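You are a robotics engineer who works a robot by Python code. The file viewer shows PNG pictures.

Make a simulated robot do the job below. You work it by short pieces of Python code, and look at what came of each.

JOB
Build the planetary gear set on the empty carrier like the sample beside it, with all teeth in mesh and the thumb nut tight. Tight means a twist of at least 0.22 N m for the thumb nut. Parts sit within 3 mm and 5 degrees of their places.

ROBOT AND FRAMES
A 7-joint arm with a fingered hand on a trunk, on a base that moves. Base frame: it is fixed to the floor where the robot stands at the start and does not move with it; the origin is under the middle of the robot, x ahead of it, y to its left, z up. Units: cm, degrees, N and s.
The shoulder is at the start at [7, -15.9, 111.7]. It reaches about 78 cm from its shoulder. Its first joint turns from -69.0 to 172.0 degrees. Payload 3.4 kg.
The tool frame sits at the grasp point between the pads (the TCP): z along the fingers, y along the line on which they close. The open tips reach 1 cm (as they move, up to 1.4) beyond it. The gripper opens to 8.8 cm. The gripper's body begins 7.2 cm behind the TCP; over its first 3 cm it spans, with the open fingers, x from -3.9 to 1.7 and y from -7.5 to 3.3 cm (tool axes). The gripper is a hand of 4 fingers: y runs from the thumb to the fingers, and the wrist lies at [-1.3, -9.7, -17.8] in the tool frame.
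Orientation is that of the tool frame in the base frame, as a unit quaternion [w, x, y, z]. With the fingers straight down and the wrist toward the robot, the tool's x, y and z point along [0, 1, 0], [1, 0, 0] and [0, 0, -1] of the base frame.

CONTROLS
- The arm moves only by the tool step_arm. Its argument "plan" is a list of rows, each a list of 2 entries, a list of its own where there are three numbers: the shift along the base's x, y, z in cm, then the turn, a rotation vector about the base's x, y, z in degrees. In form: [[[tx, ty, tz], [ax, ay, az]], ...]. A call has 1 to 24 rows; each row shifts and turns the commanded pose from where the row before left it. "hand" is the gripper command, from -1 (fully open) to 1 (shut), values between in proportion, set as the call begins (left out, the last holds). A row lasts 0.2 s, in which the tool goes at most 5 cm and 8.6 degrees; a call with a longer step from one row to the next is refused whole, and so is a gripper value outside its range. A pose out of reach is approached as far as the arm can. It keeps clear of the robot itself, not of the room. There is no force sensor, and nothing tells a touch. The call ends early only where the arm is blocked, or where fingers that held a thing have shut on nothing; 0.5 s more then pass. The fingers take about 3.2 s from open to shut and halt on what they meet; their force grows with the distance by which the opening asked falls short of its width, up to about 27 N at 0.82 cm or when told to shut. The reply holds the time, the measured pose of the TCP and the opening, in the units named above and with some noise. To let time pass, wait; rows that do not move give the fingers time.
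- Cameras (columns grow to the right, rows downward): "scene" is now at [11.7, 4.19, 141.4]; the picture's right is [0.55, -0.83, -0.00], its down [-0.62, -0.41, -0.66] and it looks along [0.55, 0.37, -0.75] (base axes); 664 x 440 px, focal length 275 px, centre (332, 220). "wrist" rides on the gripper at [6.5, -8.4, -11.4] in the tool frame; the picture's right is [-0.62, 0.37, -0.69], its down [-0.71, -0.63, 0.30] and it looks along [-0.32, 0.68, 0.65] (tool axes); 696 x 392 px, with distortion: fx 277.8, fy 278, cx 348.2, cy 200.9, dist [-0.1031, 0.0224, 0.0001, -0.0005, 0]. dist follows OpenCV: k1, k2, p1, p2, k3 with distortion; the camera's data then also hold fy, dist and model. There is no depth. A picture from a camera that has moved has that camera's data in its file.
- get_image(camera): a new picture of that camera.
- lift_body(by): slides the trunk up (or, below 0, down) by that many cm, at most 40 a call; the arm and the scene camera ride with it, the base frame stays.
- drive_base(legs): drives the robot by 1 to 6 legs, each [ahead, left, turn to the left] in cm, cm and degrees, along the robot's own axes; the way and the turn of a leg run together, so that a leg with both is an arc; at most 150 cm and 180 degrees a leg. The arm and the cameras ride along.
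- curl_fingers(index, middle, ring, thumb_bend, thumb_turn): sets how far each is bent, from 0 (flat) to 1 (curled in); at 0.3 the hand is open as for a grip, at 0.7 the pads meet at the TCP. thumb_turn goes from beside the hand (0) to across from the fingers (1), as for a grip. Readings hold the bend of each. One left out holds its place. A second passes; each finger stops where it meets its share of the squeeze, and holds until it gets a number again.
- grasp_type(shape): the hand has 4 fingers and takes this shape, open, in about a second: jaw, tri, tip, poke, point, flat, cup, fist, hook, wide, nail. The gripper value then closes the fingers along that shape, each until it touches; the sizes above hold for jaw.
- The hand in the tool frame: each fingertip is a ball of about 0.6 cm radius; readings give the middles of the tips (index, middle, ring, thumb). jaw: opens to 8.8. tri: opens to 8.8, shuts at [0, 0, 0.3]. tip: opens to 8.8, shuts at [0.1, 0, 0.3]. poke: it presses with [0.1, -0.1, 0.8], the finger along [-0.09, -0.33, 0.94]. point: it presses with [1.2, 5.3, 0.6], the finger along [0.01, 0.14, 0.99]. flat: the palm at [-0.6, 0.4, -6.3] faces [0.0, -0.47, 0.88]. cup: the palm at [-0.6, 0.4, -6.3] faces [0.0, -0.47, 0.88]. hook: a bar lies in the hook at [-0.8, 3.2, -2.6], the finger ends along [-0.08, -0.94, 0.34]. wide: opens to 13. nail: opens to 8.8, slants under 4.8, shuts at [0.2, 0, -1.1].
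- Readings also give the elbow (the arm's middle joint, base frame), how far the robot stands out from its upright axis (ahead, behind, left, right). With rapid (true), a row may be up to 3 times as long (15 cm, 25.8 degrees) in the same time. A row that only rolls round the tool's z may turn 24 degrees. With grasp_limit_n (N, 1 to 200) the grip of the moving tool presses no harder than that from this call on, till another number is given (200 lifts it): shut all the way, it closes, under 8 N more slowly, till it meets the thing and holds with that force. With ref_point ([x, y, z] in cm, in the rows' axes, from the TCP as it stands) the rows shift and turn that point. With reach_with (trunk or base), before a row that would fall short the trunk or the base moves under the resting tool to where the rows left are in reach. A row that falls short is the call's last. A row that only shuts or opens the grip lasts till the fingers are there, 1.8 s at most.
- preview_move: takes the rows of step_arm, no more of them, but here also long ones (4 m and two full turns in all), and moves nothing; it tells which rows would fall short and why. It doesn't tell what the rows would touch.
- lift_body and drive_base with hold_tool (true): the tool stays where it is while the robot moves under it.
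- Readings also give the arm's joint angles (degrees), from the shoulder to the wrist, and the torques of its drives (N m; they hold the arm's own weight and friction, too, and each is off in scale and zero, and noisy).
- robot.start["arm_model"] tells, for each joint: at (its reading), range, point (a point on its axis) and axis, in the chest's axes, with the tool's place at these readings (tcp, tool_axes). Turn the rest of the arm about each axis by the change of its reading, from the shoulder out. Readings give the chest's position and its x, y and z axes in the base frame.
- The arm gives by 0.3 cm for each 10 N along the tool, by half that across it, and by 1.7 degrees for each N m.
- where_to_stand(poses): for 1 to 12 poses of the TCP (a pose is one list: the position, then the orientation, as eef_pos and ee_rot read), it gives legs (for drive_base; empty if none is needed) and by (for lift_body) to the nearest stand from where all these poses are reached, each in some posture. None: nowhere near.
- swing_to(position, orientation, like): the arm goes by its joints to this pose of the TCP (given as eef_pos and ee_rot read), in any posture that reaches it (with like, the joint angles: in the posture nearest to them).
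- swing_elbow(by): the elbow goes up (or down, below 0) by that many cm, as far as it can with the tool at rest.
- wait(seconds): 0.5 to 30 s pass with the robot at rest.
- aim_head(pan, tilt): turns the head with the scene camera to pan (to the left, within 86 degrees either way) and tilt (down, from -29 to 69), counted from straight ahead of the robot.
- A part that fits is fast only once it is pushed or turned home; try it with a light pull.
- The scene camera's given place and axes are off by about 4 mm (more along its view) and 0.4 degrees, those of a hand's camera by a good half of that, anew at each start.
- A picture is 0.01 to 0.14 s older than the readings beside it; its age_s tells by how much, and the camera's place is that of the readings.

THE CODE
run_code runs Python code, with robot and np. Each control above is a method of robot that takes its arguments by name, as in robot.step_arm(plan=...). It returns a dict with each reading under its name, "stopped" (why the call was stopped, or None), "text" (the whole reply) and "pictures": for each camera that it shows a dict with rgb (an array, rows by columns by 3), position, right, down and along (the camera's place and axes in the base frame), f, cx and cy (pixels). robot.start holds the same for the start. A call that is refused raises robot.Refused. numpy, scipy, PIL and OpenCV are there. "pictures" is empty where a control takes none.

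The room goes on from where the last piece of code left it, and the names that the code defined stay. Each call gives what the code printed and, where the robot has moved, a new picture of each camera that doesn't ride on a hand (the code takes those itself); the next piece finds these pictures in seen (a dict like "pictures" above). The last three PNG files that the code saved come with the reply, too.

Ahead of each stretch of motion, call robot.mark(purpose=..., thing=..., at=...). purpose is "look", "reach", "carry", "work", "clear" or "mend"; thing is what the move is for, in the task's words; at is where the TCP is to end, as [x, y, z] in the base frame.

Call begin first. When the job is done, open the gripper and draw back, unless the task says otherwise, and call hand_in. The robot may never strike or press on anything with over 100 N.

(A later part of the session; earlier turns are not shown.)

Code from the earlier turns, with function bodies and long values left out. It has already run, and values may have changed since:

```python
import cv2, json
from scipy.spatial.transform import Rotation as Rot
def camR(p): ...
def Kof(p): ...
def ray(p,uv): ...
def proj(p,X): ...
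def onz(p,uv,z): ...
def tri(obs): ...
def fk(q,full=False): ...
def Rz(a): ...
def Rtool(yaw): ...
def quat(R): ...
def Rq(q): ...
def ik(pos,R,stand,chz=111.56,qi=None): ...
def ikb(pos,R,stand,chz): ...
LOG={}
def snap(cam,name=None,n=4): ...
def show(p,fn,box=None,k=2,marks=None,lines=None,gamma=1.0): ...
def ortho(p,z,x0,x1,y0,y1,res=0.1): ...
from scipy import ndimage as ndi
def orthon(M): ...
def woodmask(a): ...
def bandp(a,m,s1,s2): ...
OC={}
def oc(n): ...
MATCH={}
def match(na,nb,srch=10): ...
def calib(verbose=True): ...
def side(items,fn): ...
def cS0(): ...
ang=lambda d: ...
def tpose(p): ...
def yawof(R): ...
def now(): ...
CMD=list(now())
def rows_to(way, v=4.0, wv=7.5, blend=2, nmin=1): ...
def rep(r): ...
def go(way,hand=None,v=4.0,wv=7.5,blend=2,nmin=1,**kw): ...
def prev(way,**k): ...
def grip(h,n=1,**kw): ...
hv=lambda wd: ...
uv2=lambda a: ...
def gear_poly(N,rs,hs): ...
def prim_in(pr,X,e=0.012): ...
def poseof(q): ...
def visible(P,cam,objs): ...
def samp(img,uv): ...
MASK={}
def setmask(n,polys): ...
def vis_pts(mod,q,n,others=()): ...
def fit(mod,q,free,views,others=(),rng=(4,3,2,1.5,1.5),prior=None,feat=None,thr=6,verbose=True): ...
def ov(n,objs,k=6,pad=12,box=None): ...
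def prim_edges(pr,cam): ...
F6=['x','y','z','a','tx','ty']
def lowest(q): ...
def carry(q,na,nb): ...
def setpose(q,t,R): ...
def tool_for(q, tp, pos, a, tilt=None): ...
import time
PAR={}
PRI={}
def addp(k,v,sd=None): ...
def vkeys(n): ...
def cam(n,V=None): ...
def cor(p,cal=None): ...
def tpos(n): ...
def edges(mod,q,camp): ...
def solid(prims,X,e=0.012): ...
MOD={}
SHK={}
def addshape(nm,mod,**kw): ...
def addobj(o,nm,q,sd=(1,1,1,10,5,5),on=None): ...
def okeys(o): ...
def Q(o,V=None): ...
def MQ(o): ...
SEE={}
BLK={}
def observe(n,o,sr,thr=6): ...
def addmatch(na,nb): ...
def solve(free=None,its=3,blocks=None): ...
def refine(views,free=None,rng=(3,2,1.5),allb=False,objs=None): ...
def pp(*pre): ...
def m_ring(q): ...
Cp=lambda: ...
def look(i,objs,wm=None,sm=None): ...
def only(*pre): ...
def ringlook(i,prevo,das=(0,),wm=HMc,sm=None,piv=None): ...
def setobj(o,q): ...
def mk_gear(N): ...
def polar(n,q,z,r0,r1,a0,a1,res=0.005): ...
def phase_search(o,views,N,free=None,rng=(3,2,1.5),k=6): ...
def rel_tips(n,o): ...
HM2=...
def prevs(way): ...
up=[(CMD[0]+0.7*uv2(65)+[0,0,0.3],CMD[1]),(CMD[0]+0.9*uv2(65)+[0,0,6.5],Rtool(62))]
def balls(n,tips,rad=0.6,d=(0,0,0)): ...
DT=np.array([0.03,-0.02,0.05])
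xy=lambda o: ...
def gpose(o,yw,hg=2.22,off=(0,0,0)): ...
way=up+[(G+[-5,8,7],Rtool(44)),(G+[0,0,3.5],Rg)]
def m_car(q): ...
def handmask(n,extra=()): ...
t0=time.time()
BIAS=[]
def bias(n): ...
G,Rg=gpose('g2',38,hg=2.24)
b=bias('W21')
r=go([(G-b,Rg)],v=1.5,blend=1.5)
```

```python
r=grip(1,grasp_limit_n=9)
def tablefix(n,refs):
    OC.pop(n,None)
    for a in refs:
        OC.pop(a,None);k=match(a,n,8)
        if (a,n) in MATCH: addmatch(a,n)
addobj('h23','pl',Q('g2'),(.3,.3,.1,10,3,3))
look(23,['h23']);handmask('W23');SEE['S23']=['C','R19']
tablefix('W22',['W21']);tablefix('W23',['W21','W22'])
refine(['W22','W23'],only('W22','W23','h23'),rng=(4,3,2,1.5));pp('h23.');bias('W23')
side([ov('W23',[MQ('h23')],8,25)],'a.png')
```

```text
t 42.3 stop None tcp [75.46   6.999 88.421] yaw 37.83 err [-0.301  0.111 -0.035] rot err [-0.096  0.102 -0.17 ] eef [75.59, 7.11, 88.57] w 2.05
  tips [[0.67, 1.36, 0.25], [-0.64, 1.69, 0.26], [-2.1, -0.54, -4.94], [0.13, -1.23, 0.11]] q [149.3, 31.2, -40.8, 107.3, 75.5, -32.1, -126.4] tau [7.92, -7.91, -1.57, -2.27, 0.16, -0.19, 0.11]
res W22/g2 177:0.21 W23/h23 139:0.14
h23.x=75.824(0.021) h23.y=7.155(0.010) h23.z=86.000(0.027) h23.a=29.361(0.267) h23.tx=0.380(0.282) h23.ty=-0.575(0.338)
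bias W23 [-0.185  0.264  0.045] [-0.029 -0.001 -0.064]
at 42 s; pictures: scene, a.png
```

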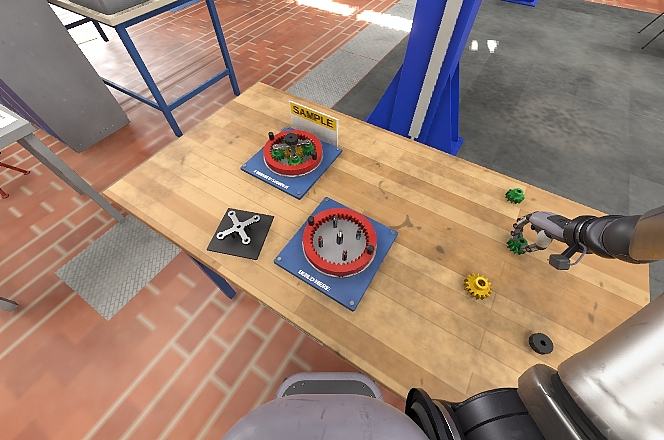

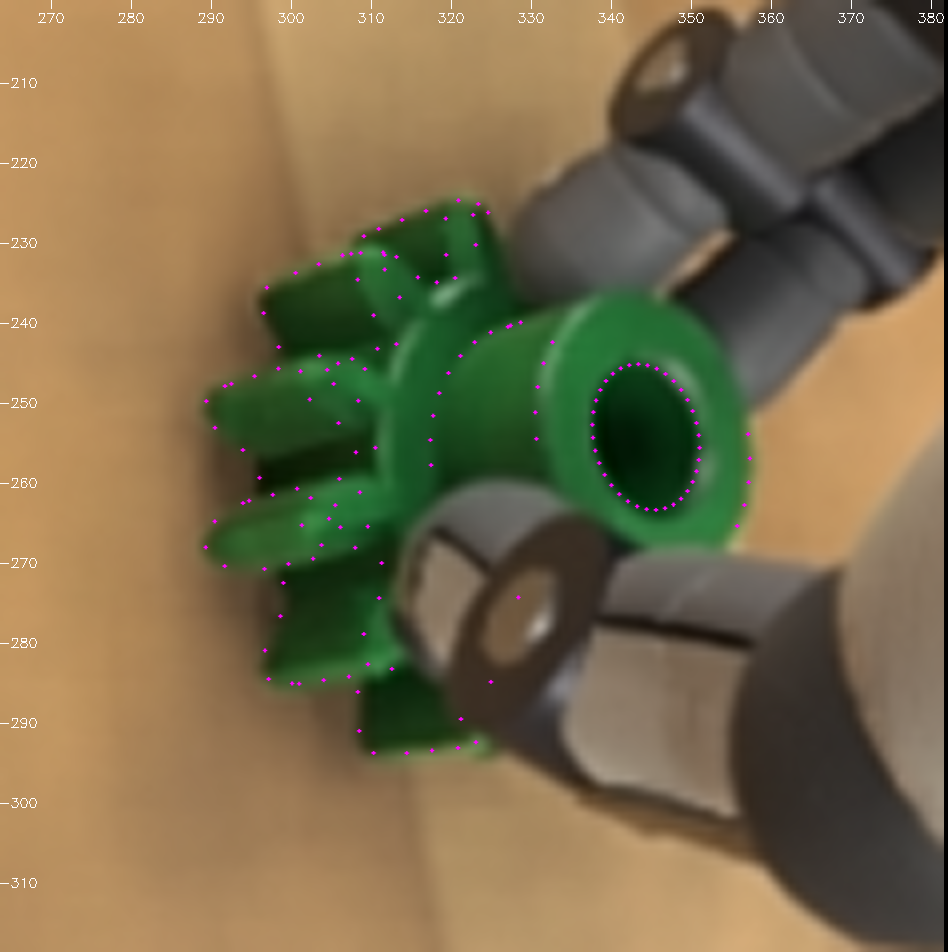

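```python
RING='R19'
def pin(k): return Cp()+4.2*uv2(PAR['C.a']+90*k)
def plphase(k,near):
    ph=PAR['C.a']+90*k;dl=(PAR[RING+'.a']+4.5-ph+4.5)%9-4.5
    e=(xy(RING)-xy('C'))@uv2(ph+90)
    a=ph+dl*40/12+np.degrees(e/1.8)
    return near+(a-near+15)%30-15
def aim(o,n,pos,a,b=None):
    tp=tpos(n);P,R=tool_for(Q(o),tp,pos,a)
    return (P-(tp[0]-CMD[0] if b is None else b),R@tp[1].T@CMD[1])
a=plphase(1,PAR['h23.a']+7);print(a)
BC=np.array([-0.2,0.18,0.05])
H_=aim('h23','W23',pin(1)+[0,0,4.6],a,BC)
way=[(CMD[0]+[0,0,3],CMD[1]),(np.array([72,22,97.5]),H_[1]),(np.array([60,39,97.5]),H_[1]),(H_[0]+[0,0,2.0],H_[1]),H_];print(prevs(way+[(H_[0]-[0,0,4.6],H_[1])]))
robot.mark(purpose='carry',thing='planet gear',at=(H_[0]-[0,0,4.4]).tolist())
r=go(way,v=3.5,blend=1.5)
def heldlook(i,prevo,prevn,shape,others,sd=(.15,.15,.05,5,2,2),extra=(),box=(190,170,440,392),k=4.5):
    o=f'h{i}';n=f'W{i}';look(i,others+[o]);SEE[f'S{i}']=[]
    setmask(n,HG+list(extra));addobj(o,shape,carry(Q(prevo),tpos(prevn),tpos(n)),sd)
    refine([n],only(n),rng=(6,4,3,2),objs=others)
    q=carry(Q(prevo),tpos(prevn),tpos(n));addobj(o,shape,q,sd)
    refine([n],only(n,o),rng=(4,3,2,1.5,1.5));pp(o+'.');print('slip',np.array([Q(o)[k]-q[k] for k in F6]));bias(n)
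    side([ov(n,[MQ(b) for b in SEE[n]],k,box=box)],'a.png')
    return o,n
HG=[[(306,268),(316,256),(330,256),(340,264),(364,267),(370,250),(400,225),(440,212),(696,212),(696,392),(440,392),(440,300),(400,320),(378,326),(355,308),(335,304),(318,292),(306,282)],[(320,228),(336,205),(380,165),(450,155),(696,155),(696,215),(450,215),(400,228),(372,244),(360,252),(348,238),(338,236),(324,240)]]
o,n=heldlook(24,'h23','W23','pl',['C',RING]);print(poseof(Q(o))[0]-pin(1))
```

```text
34.67975500575088
every row is in reach
t 47.6 stop None tcp [54.014 45.386 94.946] yaw 43.42 err [-0.232  0.172 -0.03 ] rot err [0.072 0.269 0.097] eef [54.11, 45.35, 95.08] w 1.26
  tips [[0.65, 1.09, 0.31], [-0.68, 1.45, 0.29], [-2.09, -0.41, -5.5], [0.09, -1.12, 0.22]] q [153.4, 7.7, 35.6, 132.7, 69.5, 27.3, -67.9] tau [7.17, 1.55, -0.31, -2.87, -0.25, 0.14, 0.13]
res W24/C 380:0.16 W24/R19 412:0.21
res W24/C 367:0.15 W24/R19 411:0.20 W24/h24 129:0.19
h24.x=54.282(0.022) h24.y=45.190(0.012) h24.z=92.364(0.028) h24.a=30.199(0.302) h24.tx=0.029(0.328) h24.ty=0.877(0.387)
slip [ 0.015 -0.131 -0.083 -4.681  0.098  0.705]
bias W24 [-0.194  0.1   -0.021] [-0.079  0.17   0.126]
[ 0.015 -0.212  4.44 ]
at 48 s; pictures: scene, a.png
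```

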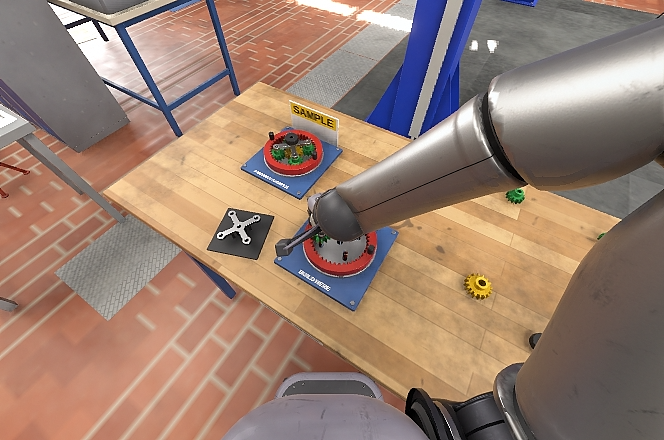

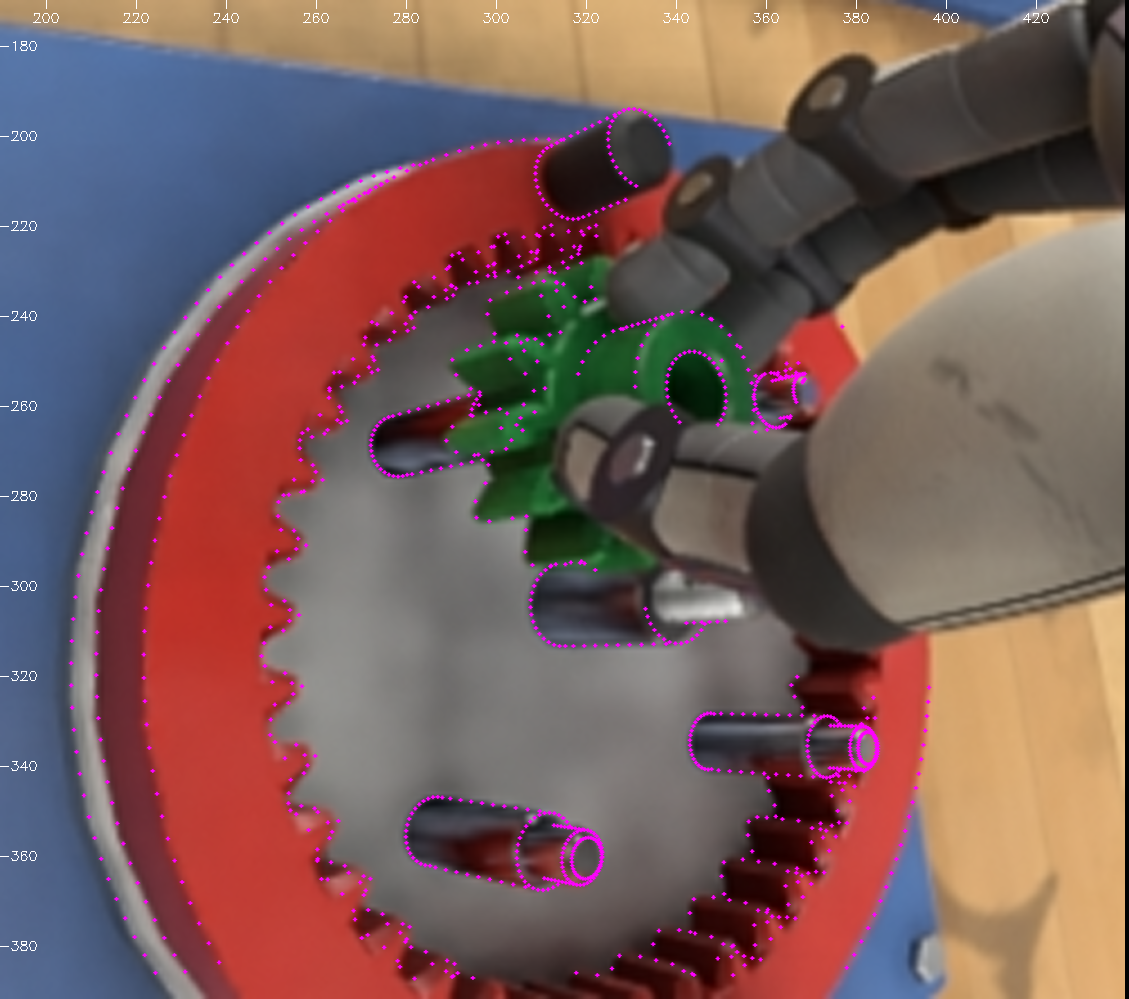

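```python
a=plphase(1,Q(o)['a'])
r=go([aim(o,n,pin(1)+[0,0,4.15],a),aim(o,n,pin(1)+[0,0,3.25],a)],v=0.4,wv=3,blend=1)
o,n=heldlook(25,o,n,'pl',['C',RING]);print(poseof(Q(o))[0]-pin(1),a)
```

```text
t 49.0 stop None tcp [53.946 45.755 93.788] yaw 47.98 err [-0.236  0.35   0.006] rot err [0.193 0.014 0.184] eef [53.97, 45.5, 93.97] w 1.26
  tips [[0.65, 1.09, 0.31], [-0.68, 1.45, 0.29], [-2.09, -0.41, -5.5], [0.09, -1.12, 0.22]] q [150.0, 9.0, 35.7, 133.1, 60.9, 28.4, -65.9] tau [7.33, 1.5, 0.37, -1.86, -0.27, 0.23, 0.16]
res W25/C 372:0.14 W25/R19 361:0.24
res W25/C 362:0.14 W25/R19 357:0.25 W25/h25 131:0.20
h25.x=54.306(0.022) h25.y=45.511(0.011) h25.z=91.254(0.026) h25.a=34.790(0.291) h25.tx=0.006(0.336) h25.ty=0.158(0.394)
slip [-0.01   0.009 -0.013  0.135 -0.148  0.466]
bias W25 [-0.16   0.194  0.068] [ 0.054 -0.163  0.094]
[0.039 0.11  3.33 ] 34.67975500575088
at 49 s; pictures: scene, a.png
```

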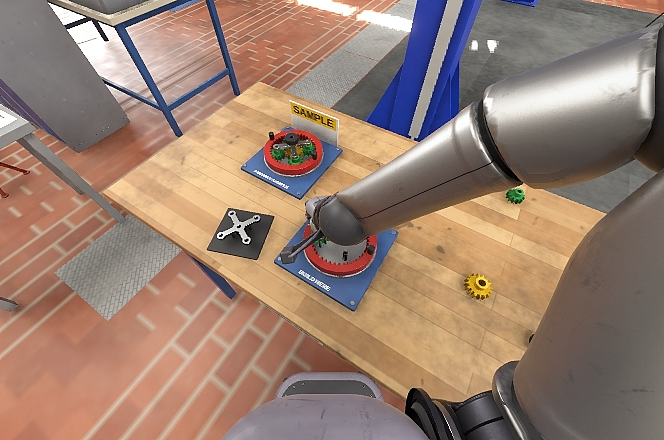

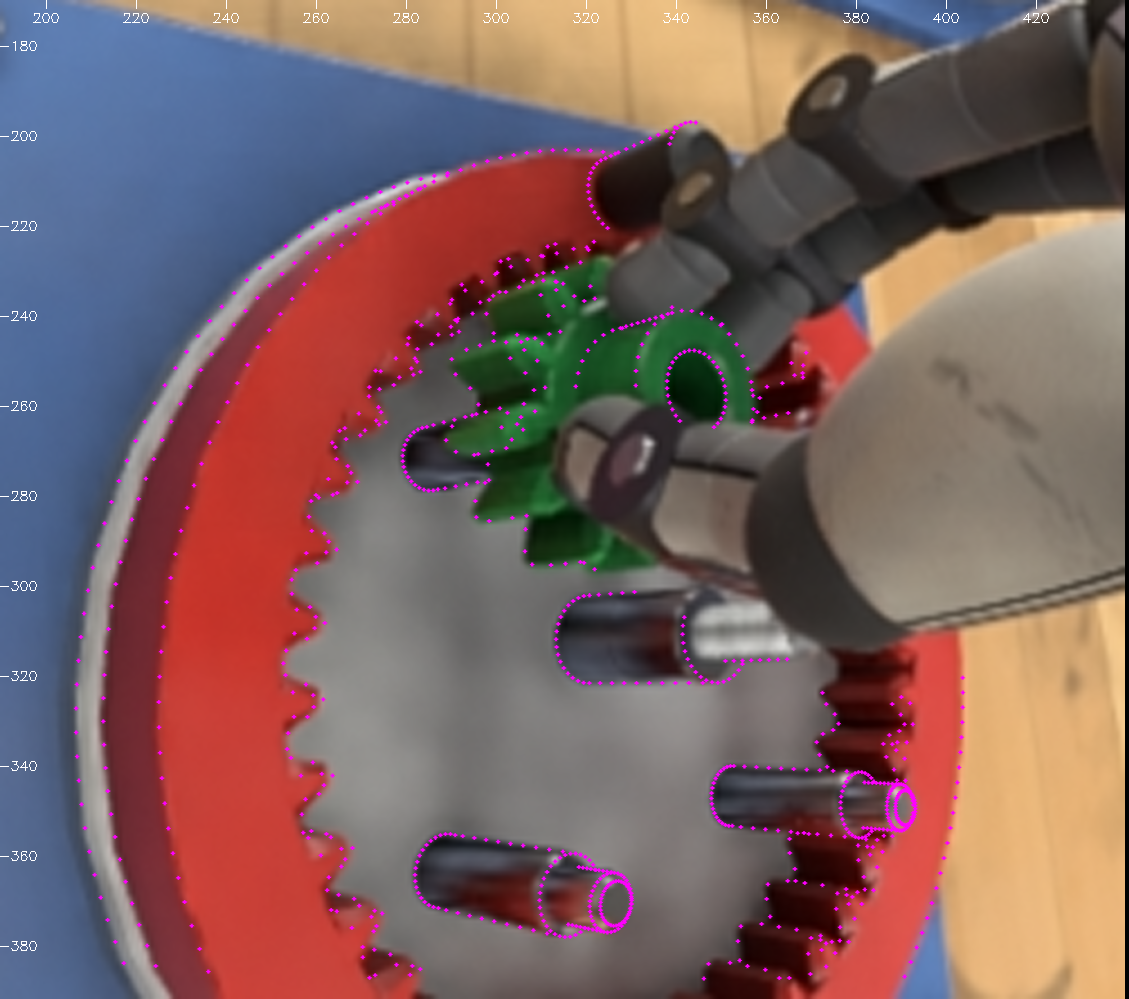

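```python
b=0.75*BIAS[-1][2]+0.25*BIAS[-2][2]
r=go([aim(o,n,pin(1)+[0,0,3.15],a,b),aim(o,n,pin(1)+[0,0,2.3],a,b)],v=0.3,wv=3,blend=1)
o,n=heldlook(26,o,n,'pl',['C',RING]);print(poseof(Q(o))[0]-pin(1),a)
```

```text
t 50.2 stop None tcp [53.896 45.426 92.957] yaw 48.01 err [-0.249  0.106  0.184] rot err [0.18  0.121 0.322] eef [53.85, 45.56, 93.0] w 1.48
  tips [[0.65, 1.09, 0.31], [-0.77, 1.42, 0.29], [-2.09, -0.41, -5.5], [-0.02, -1.14, 0.22]] q [147.6, 9.4, 35.9, 133.3, 57.6, 30.2, -63.7] tau [7.76, 0.96, 0.69, -1.64, -0.22, 0.29, 0.14]
res W26/C 359:0.16 W26/R19 350:0.24
res W26/C 354:0.15 W26/R19 336:0.23 W26/h26 126:0.16
h26.x=54.250(0.022) h26.y=45.395(0.011) h26.z=90.347(0.026) h26.a=33.602(0.298) h26.tx=0.286(0.320) h26.ty=1.460(0.358)
slip [-0.005 -0.03   0.04  -1.2    0.26   1.335]
bias W26 [-0.176  0.191  0.129] [ 0.093 -0.053  0.221]
[-0.018 -0.006  2.424] 34.67975500575088
at 50 s; pictures: scene, a.png
```

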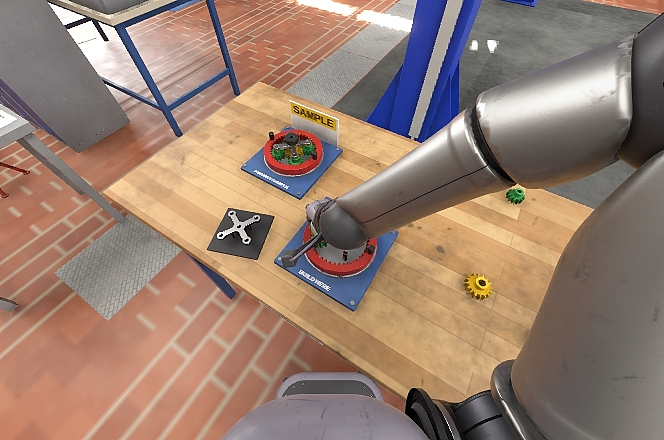

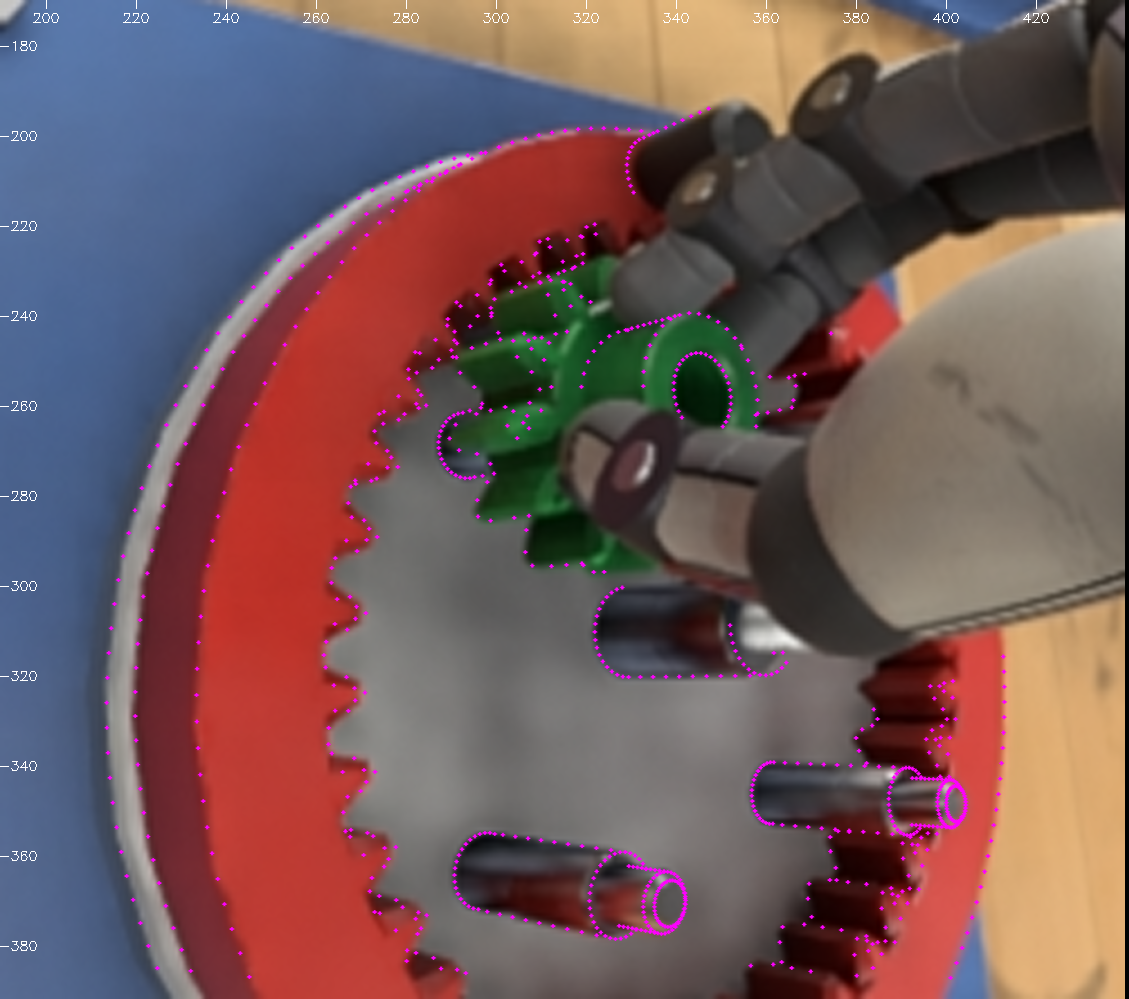

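```python
def aim(o,n,pos,a,b=None,ft=1.0):
    tp=tpos(n);q=Q(o);P,R=tool_for(q,tp,pos,a,tilt=((1-ft)*q['tx'],(1-ft)*q['ty']))
    return (P-(tp[0]-CMD[0] if b is None else b),R@tp[1].T@CMD[1])
r=go([aim(o,n,pin(1)+[0,0,2.05],a,ft=.6),aim(o,n,pin(1)+[0,0,1.3],a,ft=.6)],v=0.35,wv=3,blend=1)
o,n=heldlook(27,o,n,'pl',['C',RING]);e=poseof(Q(o))[0]-pin(1);print(e,a)
```

```text
t 51.6 stop None tcp [53.849 45.473 91.721] yaw 48.41 err [-0.272  0.145  0.077] rot err [-0.007 -0.054 -0.357] eef [54.01, 45.56, 91.71] w 1.49
  tips [[0.65, 1.09, 0.31], [-0.77, 1.42, 0.29], [-2.09, -0.41, -5.5], [-0.02, -1.14, 0.22]] q [144.6, 9.2, 36.1, 133.4, 53.2, 33.1, -61.2] tau [7.94, 1.35, 0.21, -2.61, -0.23, 0.66, 0.1]
res W27/C 387:0.15 W27/R19 324:0.27
res W27/C 371:0.14 W27/R19 312:0.26 W27/h27 117:0.13
h27.x=54.260(0.026) h27.y=45.380(0.011) h27.z=89.092(0.025) h27.a=33.019(0.316) h27.tx=0.715(0.313) h27.ty=1.286(0.381)
slip [-0.017  0.027 -0.029 -1.052  0.748  0.832]
bias W27 [-0.171  0.152  0.027] [-0.054 -0.181 -0.381]
[-0.007 -0.022  1.169] 34.67975500575088
at 52 s; pictures: scene, a.png
```

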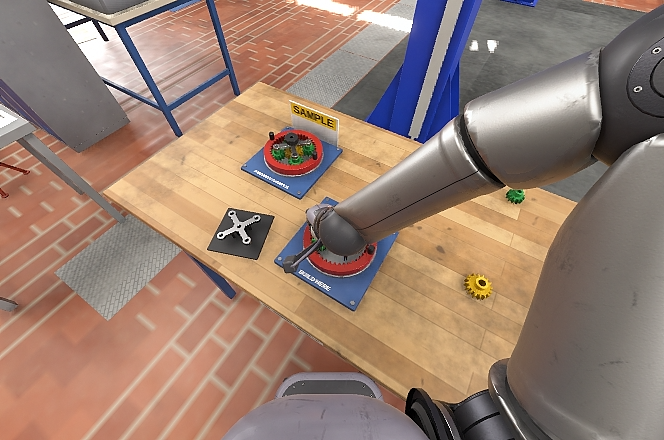

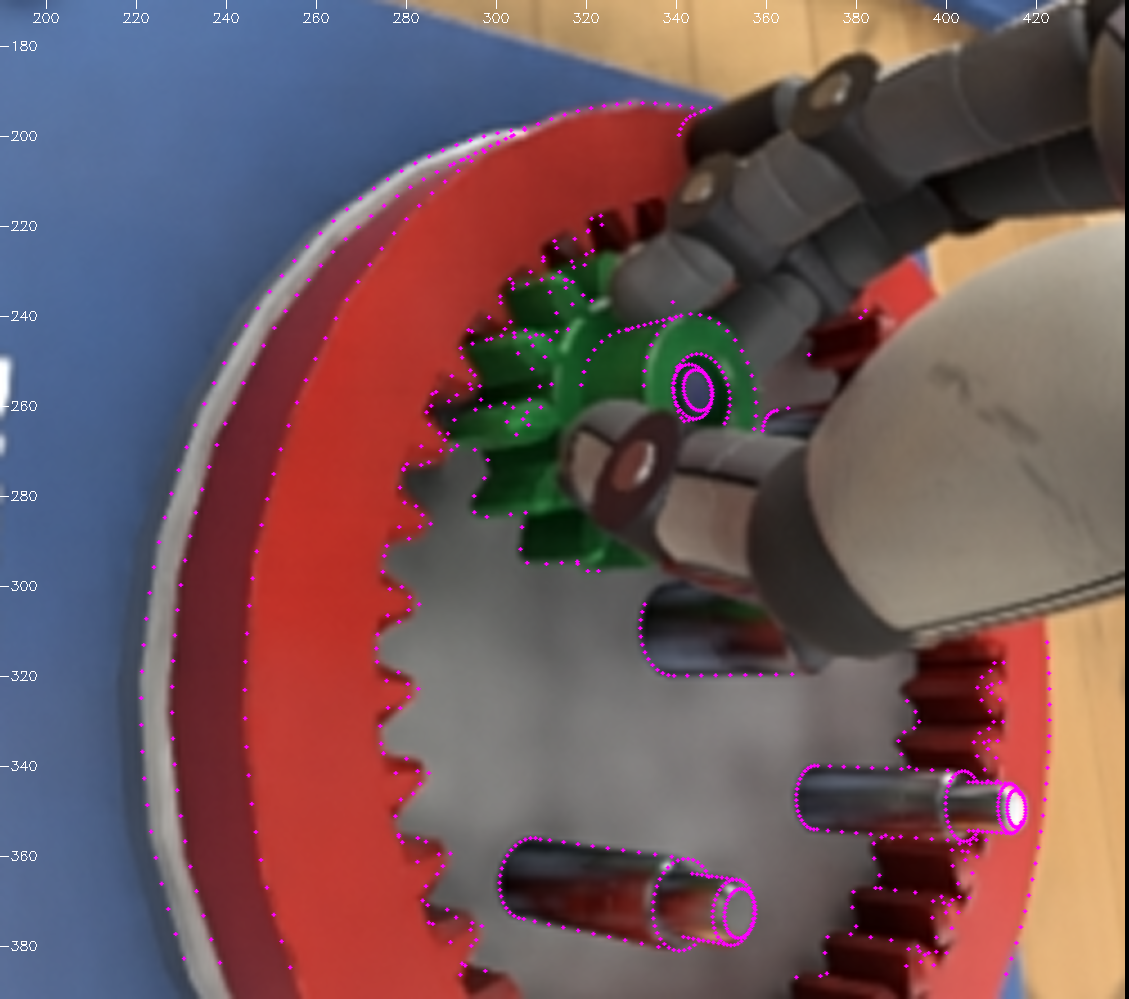

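```python
r=go([(CMD[0]-[0,0,e[2]-0.25],Rz(1)@CMD[1])],v=0.4,blend=1)
o,n=heldlook(28,o,n,'pl',['C',RING]);e=poseof(Q(o))[0]-pin(1);print(e,a)
robot.mark(purpose='clear',thing='planet gear',at=(CMD[0]+[0,0,6]).tolist())
r=grip(hv(3.1))
addobj('P1','pl',dict(x=pin(1)[0],y=pin(1)[1],z=0.1,a=Q(o)['a']),(.03,.03,.3,10,None,None),'C.z')
look(29,['C',RING,'P1'],HM2);SEE['S29']=[]
refine(['W29'],only('W29','P1'),rng=(4,3,2,1.5));pp('P1.')
side([ov('W29',[MQ(b) for b in SEE['W29']],6,box=(240,190,440,340))],'a.png')
```

```text
t 52.9 stop None tcp [53.939 45.546 90.753] yaw 49.52 err [-0.182  0.218  0.028] rot err [ 0.077  0.004 -0.247] eef [53.96, 45.45, 90.82] w 1.36
  tips [[0.62, 1.12, 0.48], [-0.78, 1.44, 0.3], [-2.09, -0.41, -5.5], [0.12, -1.16, 0.22]] q [142.3, 9.8, 35.9, 133.3, 49.8, 34.0, -60.2] tau [8.15, 1.14, 0.06, -2.01, -0.2, 0.61, 0.09]
res W28/C 394:0.20 W28/R19 306:0.26
res W28/C 382:0.17 W28/R19 302:0.25 W28/h28 90:0.20
h28.x=54.259(0.029) h28.y=45.342(0.013) h28.z=88.174(0.033) h28.a=36.235(0.401) h28.tx=-1.047(0.392) h28.ty=0.525(0.431)
slip [ 0.002 -0.031 -0.009  2.184 -1.853 -0.83 ]
bias W28 [-0.175  0.134  0.036] [ 0.061 -0.134 -0.34 ]
[-0.009 -0.059  0.25 ] 34.67975500575088
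t 54.6 stop None tcp [53.927 45.36  90.832] yaw 49.53 err [-0.195  0.032  0.107] rot err [ 0.132 -0.087 -0.233] eef [53.97, 45.51, 90.88] w 3.17
  tips [[0.77, 2.05, 0.25], [-0.67, 2.16, 0.31], [-2.2, -0.56, -4.73], [-0.02, -2.24, 0.14]] q [142.3, 9.9, 35.8, 133.3, 49.6, 34.0, -60.2] tau [8.47, 1.15, 0.58, -1.92, -0.21, 0.31, 0.13]
res W29/C 374:0.20 W29/R19 246:0.39 W29/P1 111:0.29
P1.x=54.270(0.024) P1.y=45.381(0.008) P1.z=0.055(0.027) P1.a=34.253(0.363) P1.tx=0.000(0.000) P1.ty=0.000(0.000)
at 55 s; pictures: scene, a.png
```

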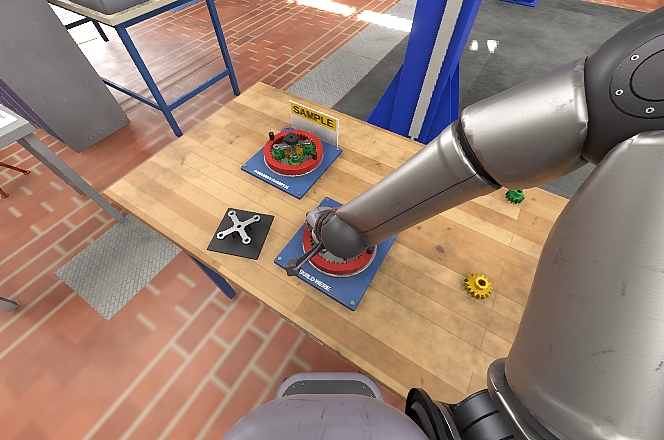

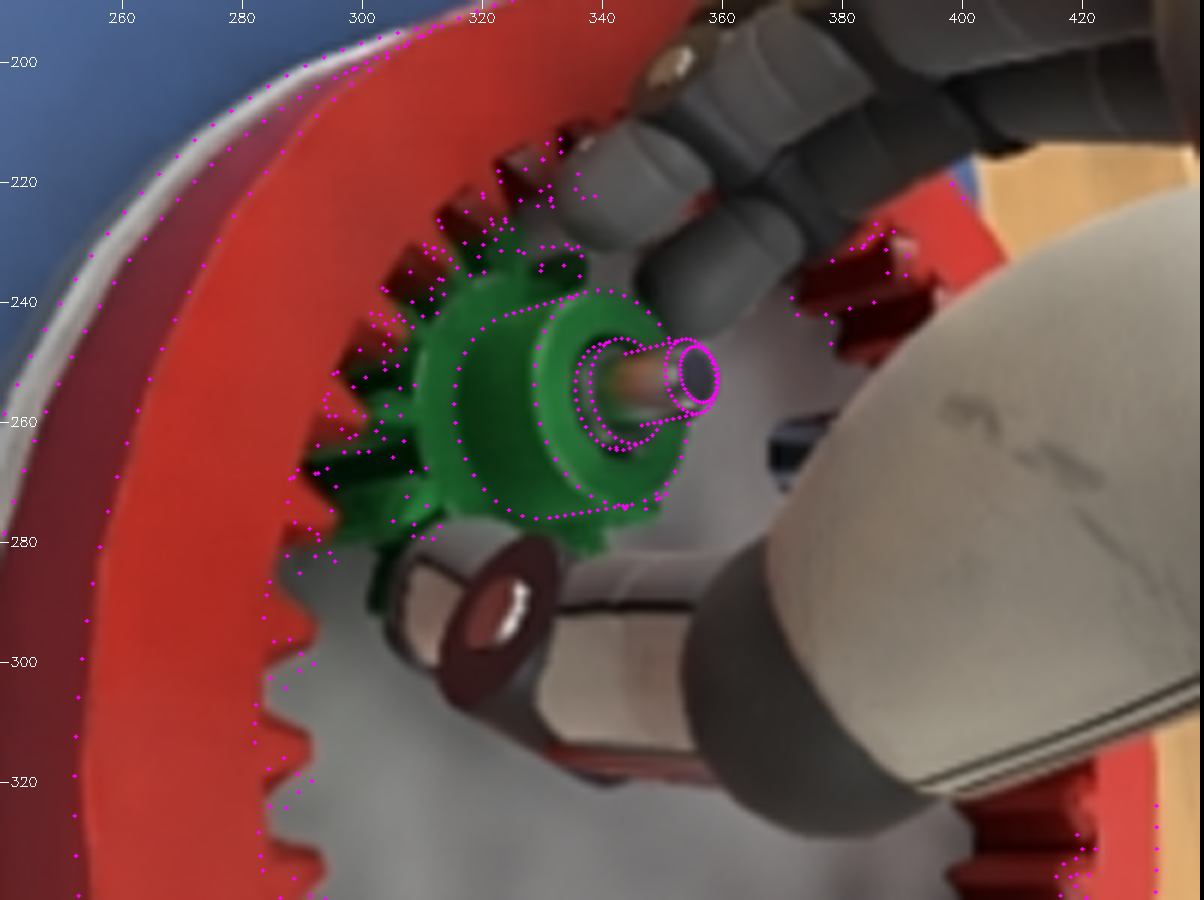

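```python
def newring(name,views):
    global RING
    addobj(name,'ring',dict(Q(RING),z=PAR['R19.z']),(.3,.3,None,3,None,None),'C.z')
    for n in views:
        BLK.pop((n,RING),None);SEE[n]=[name if b==RING else b for b in SEE[n]]
    RING=name
def ringerr(): print('ring off',(xy(RING)-xy('C'))[:2],'a %.2f'%PAR[RING+'.a'])
newring('R29',['W29']);refine(['W29'],only('W29','P1',RING),rng=(4,3,2,1.5));pp('P1.');ringerr()
print(Q('g3')['a'],plphase(3,30))
G,Rg=gpose('g3',0,hg=2.24)
way=[(CMD[0]+0.25*uv2(-60)+[0,0,1.0],CMD[1]),(CMD[0]+0.3*uv2(-60)+[0,0,4.5],CMD[1]),(np.array([66,37,96.5]),Rtool(30)),(G+[-3,3,6],Rg),(G+[0.16,-0.2,3.0],Rg)]
print(prevs(way+[(G,Rg)]))
robot.mark(purpose='reach',thing='planet gear',at=G.tolist())
r=go(way,v=3.5,blend=1.2)
look(30,['g3']);handmask('W30');SEE['S30']=['C',RING,'P1']
newring('R30',['S30']);refine(['S30'],only('S30','P1',RING),rng=(3,2,1.5));pp('P1.');ringerr()
tablefix('W30',['W2','W21','W3','W6'])
refine(['W30','S1','S2'],only('W30','g3'),rng=(5,4,3,2,1.5),objs=['g3']);pp('g3.');bias('W30')
side([ov('W30',[MQ('g3')],7,20),ov('S30',[MQ(b) for b in SEE['S30']],7,5)],'a.png')
```

```text
res W29/C 382:0.15 W29/R29 255:0.39 W29/P1 113:0.26
P1.x=54.271(0.024) P1.y=45.384(0.008) P1.z=0.044(0.028) P1.a=33.988(0.331) P1.tx=0.000(0.000) P1.ty=0.000(0.000)
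ring off [0.009 0.07 ] a 89.18
23.50357044074362 37.125926082652995
every row is in reach
t 59.4 stop None tcp [90.362  9.71  91.714] yaw -0.02 err [-0.341  0.188  0.211] rot err [-0.085  0.178 -0.025] eef [90.49, 9.63, 91.75] w 3.1
  tips [[0.77, 2.12, 0.44], [-0.67, 2.16, 0.31], [-2.2, -0.56, -4.73], [-0.02, -2.24, 0.14]] q [139.1, 49.7, 1.3, 78.4, 108.4, 25.0, -139.6] tau [9.84, -8.14, 1.47, -2.83, -0.12, -0.28, 0.13]
res S30/C 444:0.05 S30/R30 542:0.08 S30/P1 113:0.09
P1.x=54.268(0.027) P1.y=45.402(0.024) P1.z=0.048(0.075) P1.a=27.657(1.170) P1.tx=0.000(0.000) P1.ty=0.000(0.000)
ring off [0.063 0.192] a 87.41
res W30/g3 201:0.15 S1/g3 133:0.06 S2/g3 130:0.06
g3.x=90.517(0.006) g3.y=9.731(0.009) g3.z=0.000(0.000) g3.a=24.189(0.168) g3.tx=0.000(0.000) g3.ty=0.000(0.000)
bias W30 [-0.319  0.176  0.131] [0.025 0.26  0.071]
at 59 s; pictures: scene, a.png
```

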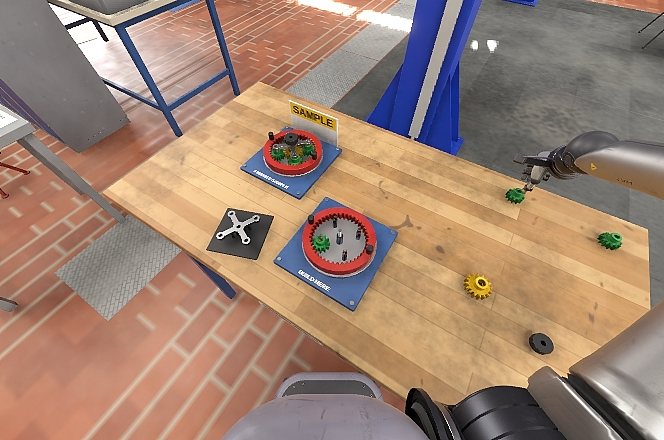

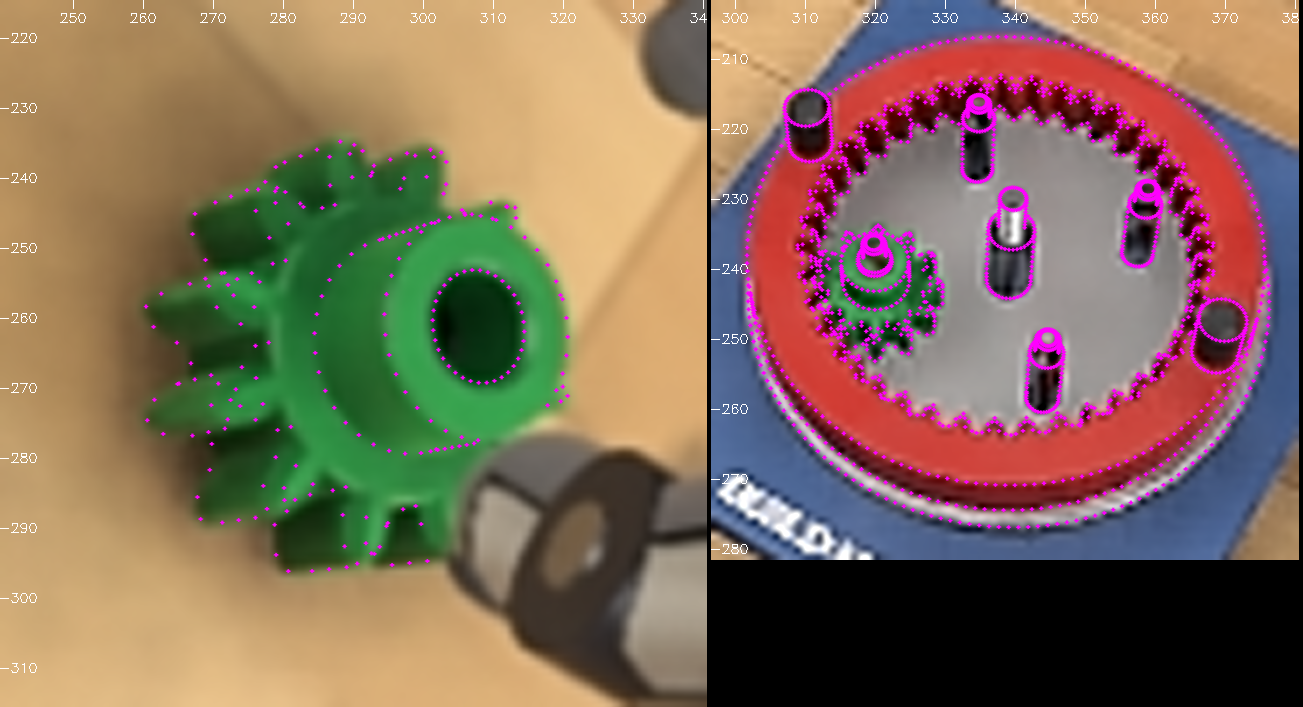

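```python
for k in(3,0): print(k,plphase(k,Q('g3')['a']+8))
G,Rg=gpose('g3',0,hg=2.28,off=(0,0.12,0));b=BIAS[-1][2]*[1,1,0.5]
for y in(0,10,20): print(y,prevs([(G-b,Rg),(G+[-2,2,7],Rg),(pin(3)+[3,-3,9],Rtool(y)),(pin(3)+[0,0,7],Rtool(y)),(pin(3)+[0,0,2.9],Rtool(y))]))
r=go([(G-b,Rg)],v=1.5,blend=1.5)
look(31,['g3']);handmask('W31');SEE['S31']=[];tablefix('W31',['W30'])
refine(['W31'],only('W31'),rng=(4,3,2,1.5));bias('W31');e=tpos('W31')[0]-G;print(e)
if abs(e[2])<0.13 and np.hypot(*e[:2])<0.2:
    r=grip(1,grasp_limit_n=9)
    addobj('h32','pl',Q('g3'),(.3,.3,.04,10,3,3));look(32,['h32'],HG);SEE['S32']=[];tablefix('W32',['W30','W31'])
    refine(['W32'],only('W32','h32'),rng=(5,4,3,2,1.5));pp('h32.');bias('W32')
    side([ov('W32',[MQ('h32')],8,25)],'a.png')
```

```text
3 35.07604326483486
0 32.789441306468035
0 every row is in reach
10 every row is in reach
20 every row is in reach
t 60.5 stop None tcp [90.59   9.674 88.624] yaw -0.06 err [-0.146  0.148  0.147] rot err [ 0.01   0.17  -0.057] eef [90.43, 9.67, 88.56] w 3.1
  tips [[0.77, 2.12, 0.44], [-0.67, 2.16, 0.31], [-2.2, -0.56, -4.73], [-0.02, -2.24, 0.14]] q [133.4, 48.0, 0.5, 77.1, 109.2, 20.0, -137.5] tau [9.33, -7.55, 1.42, -3.57, -0.13, -0.43, 0.16]
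res W31/g3 159:0.21
bias W31 [-0.24   0.235  0.114] [-0.023  0.257  0.019]
[0.078 0.059 0.049]
t 62.4 stop None tcp [90.589  9.67  88.596] yaw -0.07 err [-0.146  0.145  0.119] rot err [-0.002  0.168 -0.066] eef [90.42, 9.66, 88.54] w 1.47
  tips [[0.72, 1.1, 0.28], [-0.75, 1.2, 0.34], [-2.2, -0.65, -5.19], [0.04, -1.44, 0.18]] q [133.4, 48.0, 0.5, 77.1, 109.1, 19.9, -137.5] tau [10.33, -6.91, 1.17, -3.3, -0.02, -0.32, 0.09]
res W32/h32 134:0.15
h32.x=90.391(0.018) h32.y=9.736(0.014) h32.z=85.981(0.024) h32.a=23.100(0.263) h32.tx=-0.432(0.285) h32.ty=-0.808(0.372)
bias W32 [-0.234  0.231  0.069] [-0.     0.237  0.027]
at 62 s; pictures: scene, a.png
```

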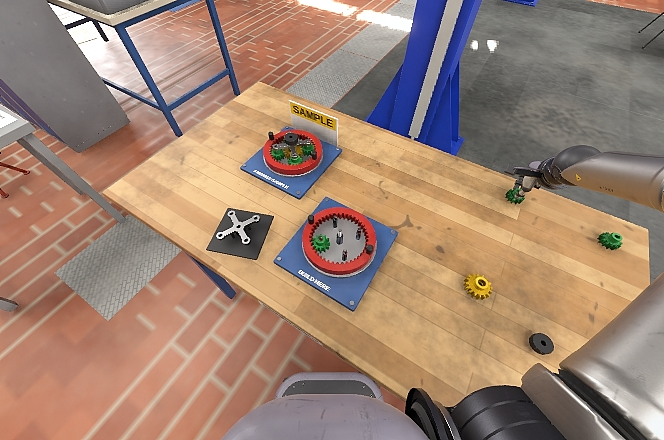

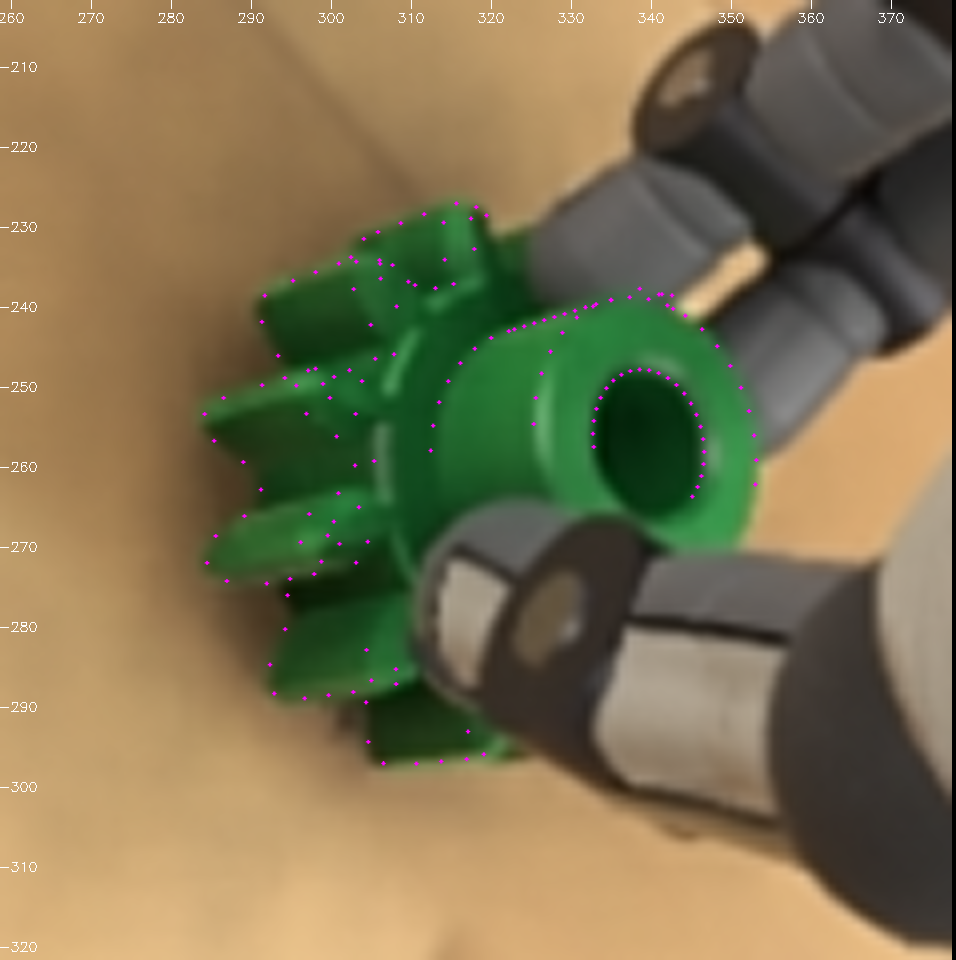

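```python
K=3;a=plphase(K,Q('h32')['a']+10)
H_=aim('h32','W32',pin(K)+[0,0,4.6],a,BC,ft=0.5)
way=[(CMD[0]+[0,0,3],CMD[1]),(np.array([80,20,96.5]),H_[1]),(H_[0]+[2,-2,2.0],H_[1]),(H_[0]+[0,0,1.2],H_[1]),H_];print(prevs(way+[(H_[0]-[0,0,4.3],H_[1])]))
robot.mark(purpose='carry',thing='planet gear',at=(H_[0]-[0,0,4.2]).tolist())
r=go(way,v=3.5,blend=1.5)
o,n=heldlook(33,'h32','W32','pl',['C',RING,'P1'],box=(150,150,440,392),k=4);print(poseof(Q(o))[0]-pin(K),a)
```

```text
every row is in reach
t 66.3 stop None tcp [59.726 39.283 95.043] yaw 11.73 err [-0.433  0.311  0.005] rot err [ 0.115 -0.027 -0.251] eef [59.85, 39.32, 95.29] w 1.4
  tips [[0.72, 1.1, 0.28], [-0.89, 1.06, 0.34], [-2.1, -0.44, -5.46], [0.04, -1.44, 0.18]] q [161.8, -4.3, 22.9, 132.9, 85.7, 25.0, -53.3] tau [6.78, 2.31, -1.71, -2.58, -0.19, 0.16, 0.15]
res W33/C 400:0.21 W33/R30 682:0.16 W33/P1 204:0.37
res W33/C 384:0.19 W33/R30 674:0.13 W33/P1 202:0.36 W33/h33 142:0.18
h33.x=59.637(0.020) h33.y=39.115(0.012) h33.z=92.580(0.024) h33.a=34.217(0.254) h33.tx=-1.597(0.273) h33.ty=-0.605(0.392)
slip [-0.033 -0.064  0.005 -0.519 -1.407  0.453]
bias W33 [-0.394  0.249  0.103] [-0.037 -0.444 -0.319]
[-0.196  0.005  4.657] 35.07604326483489
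at 66 s; pictures: scene, a.png
```

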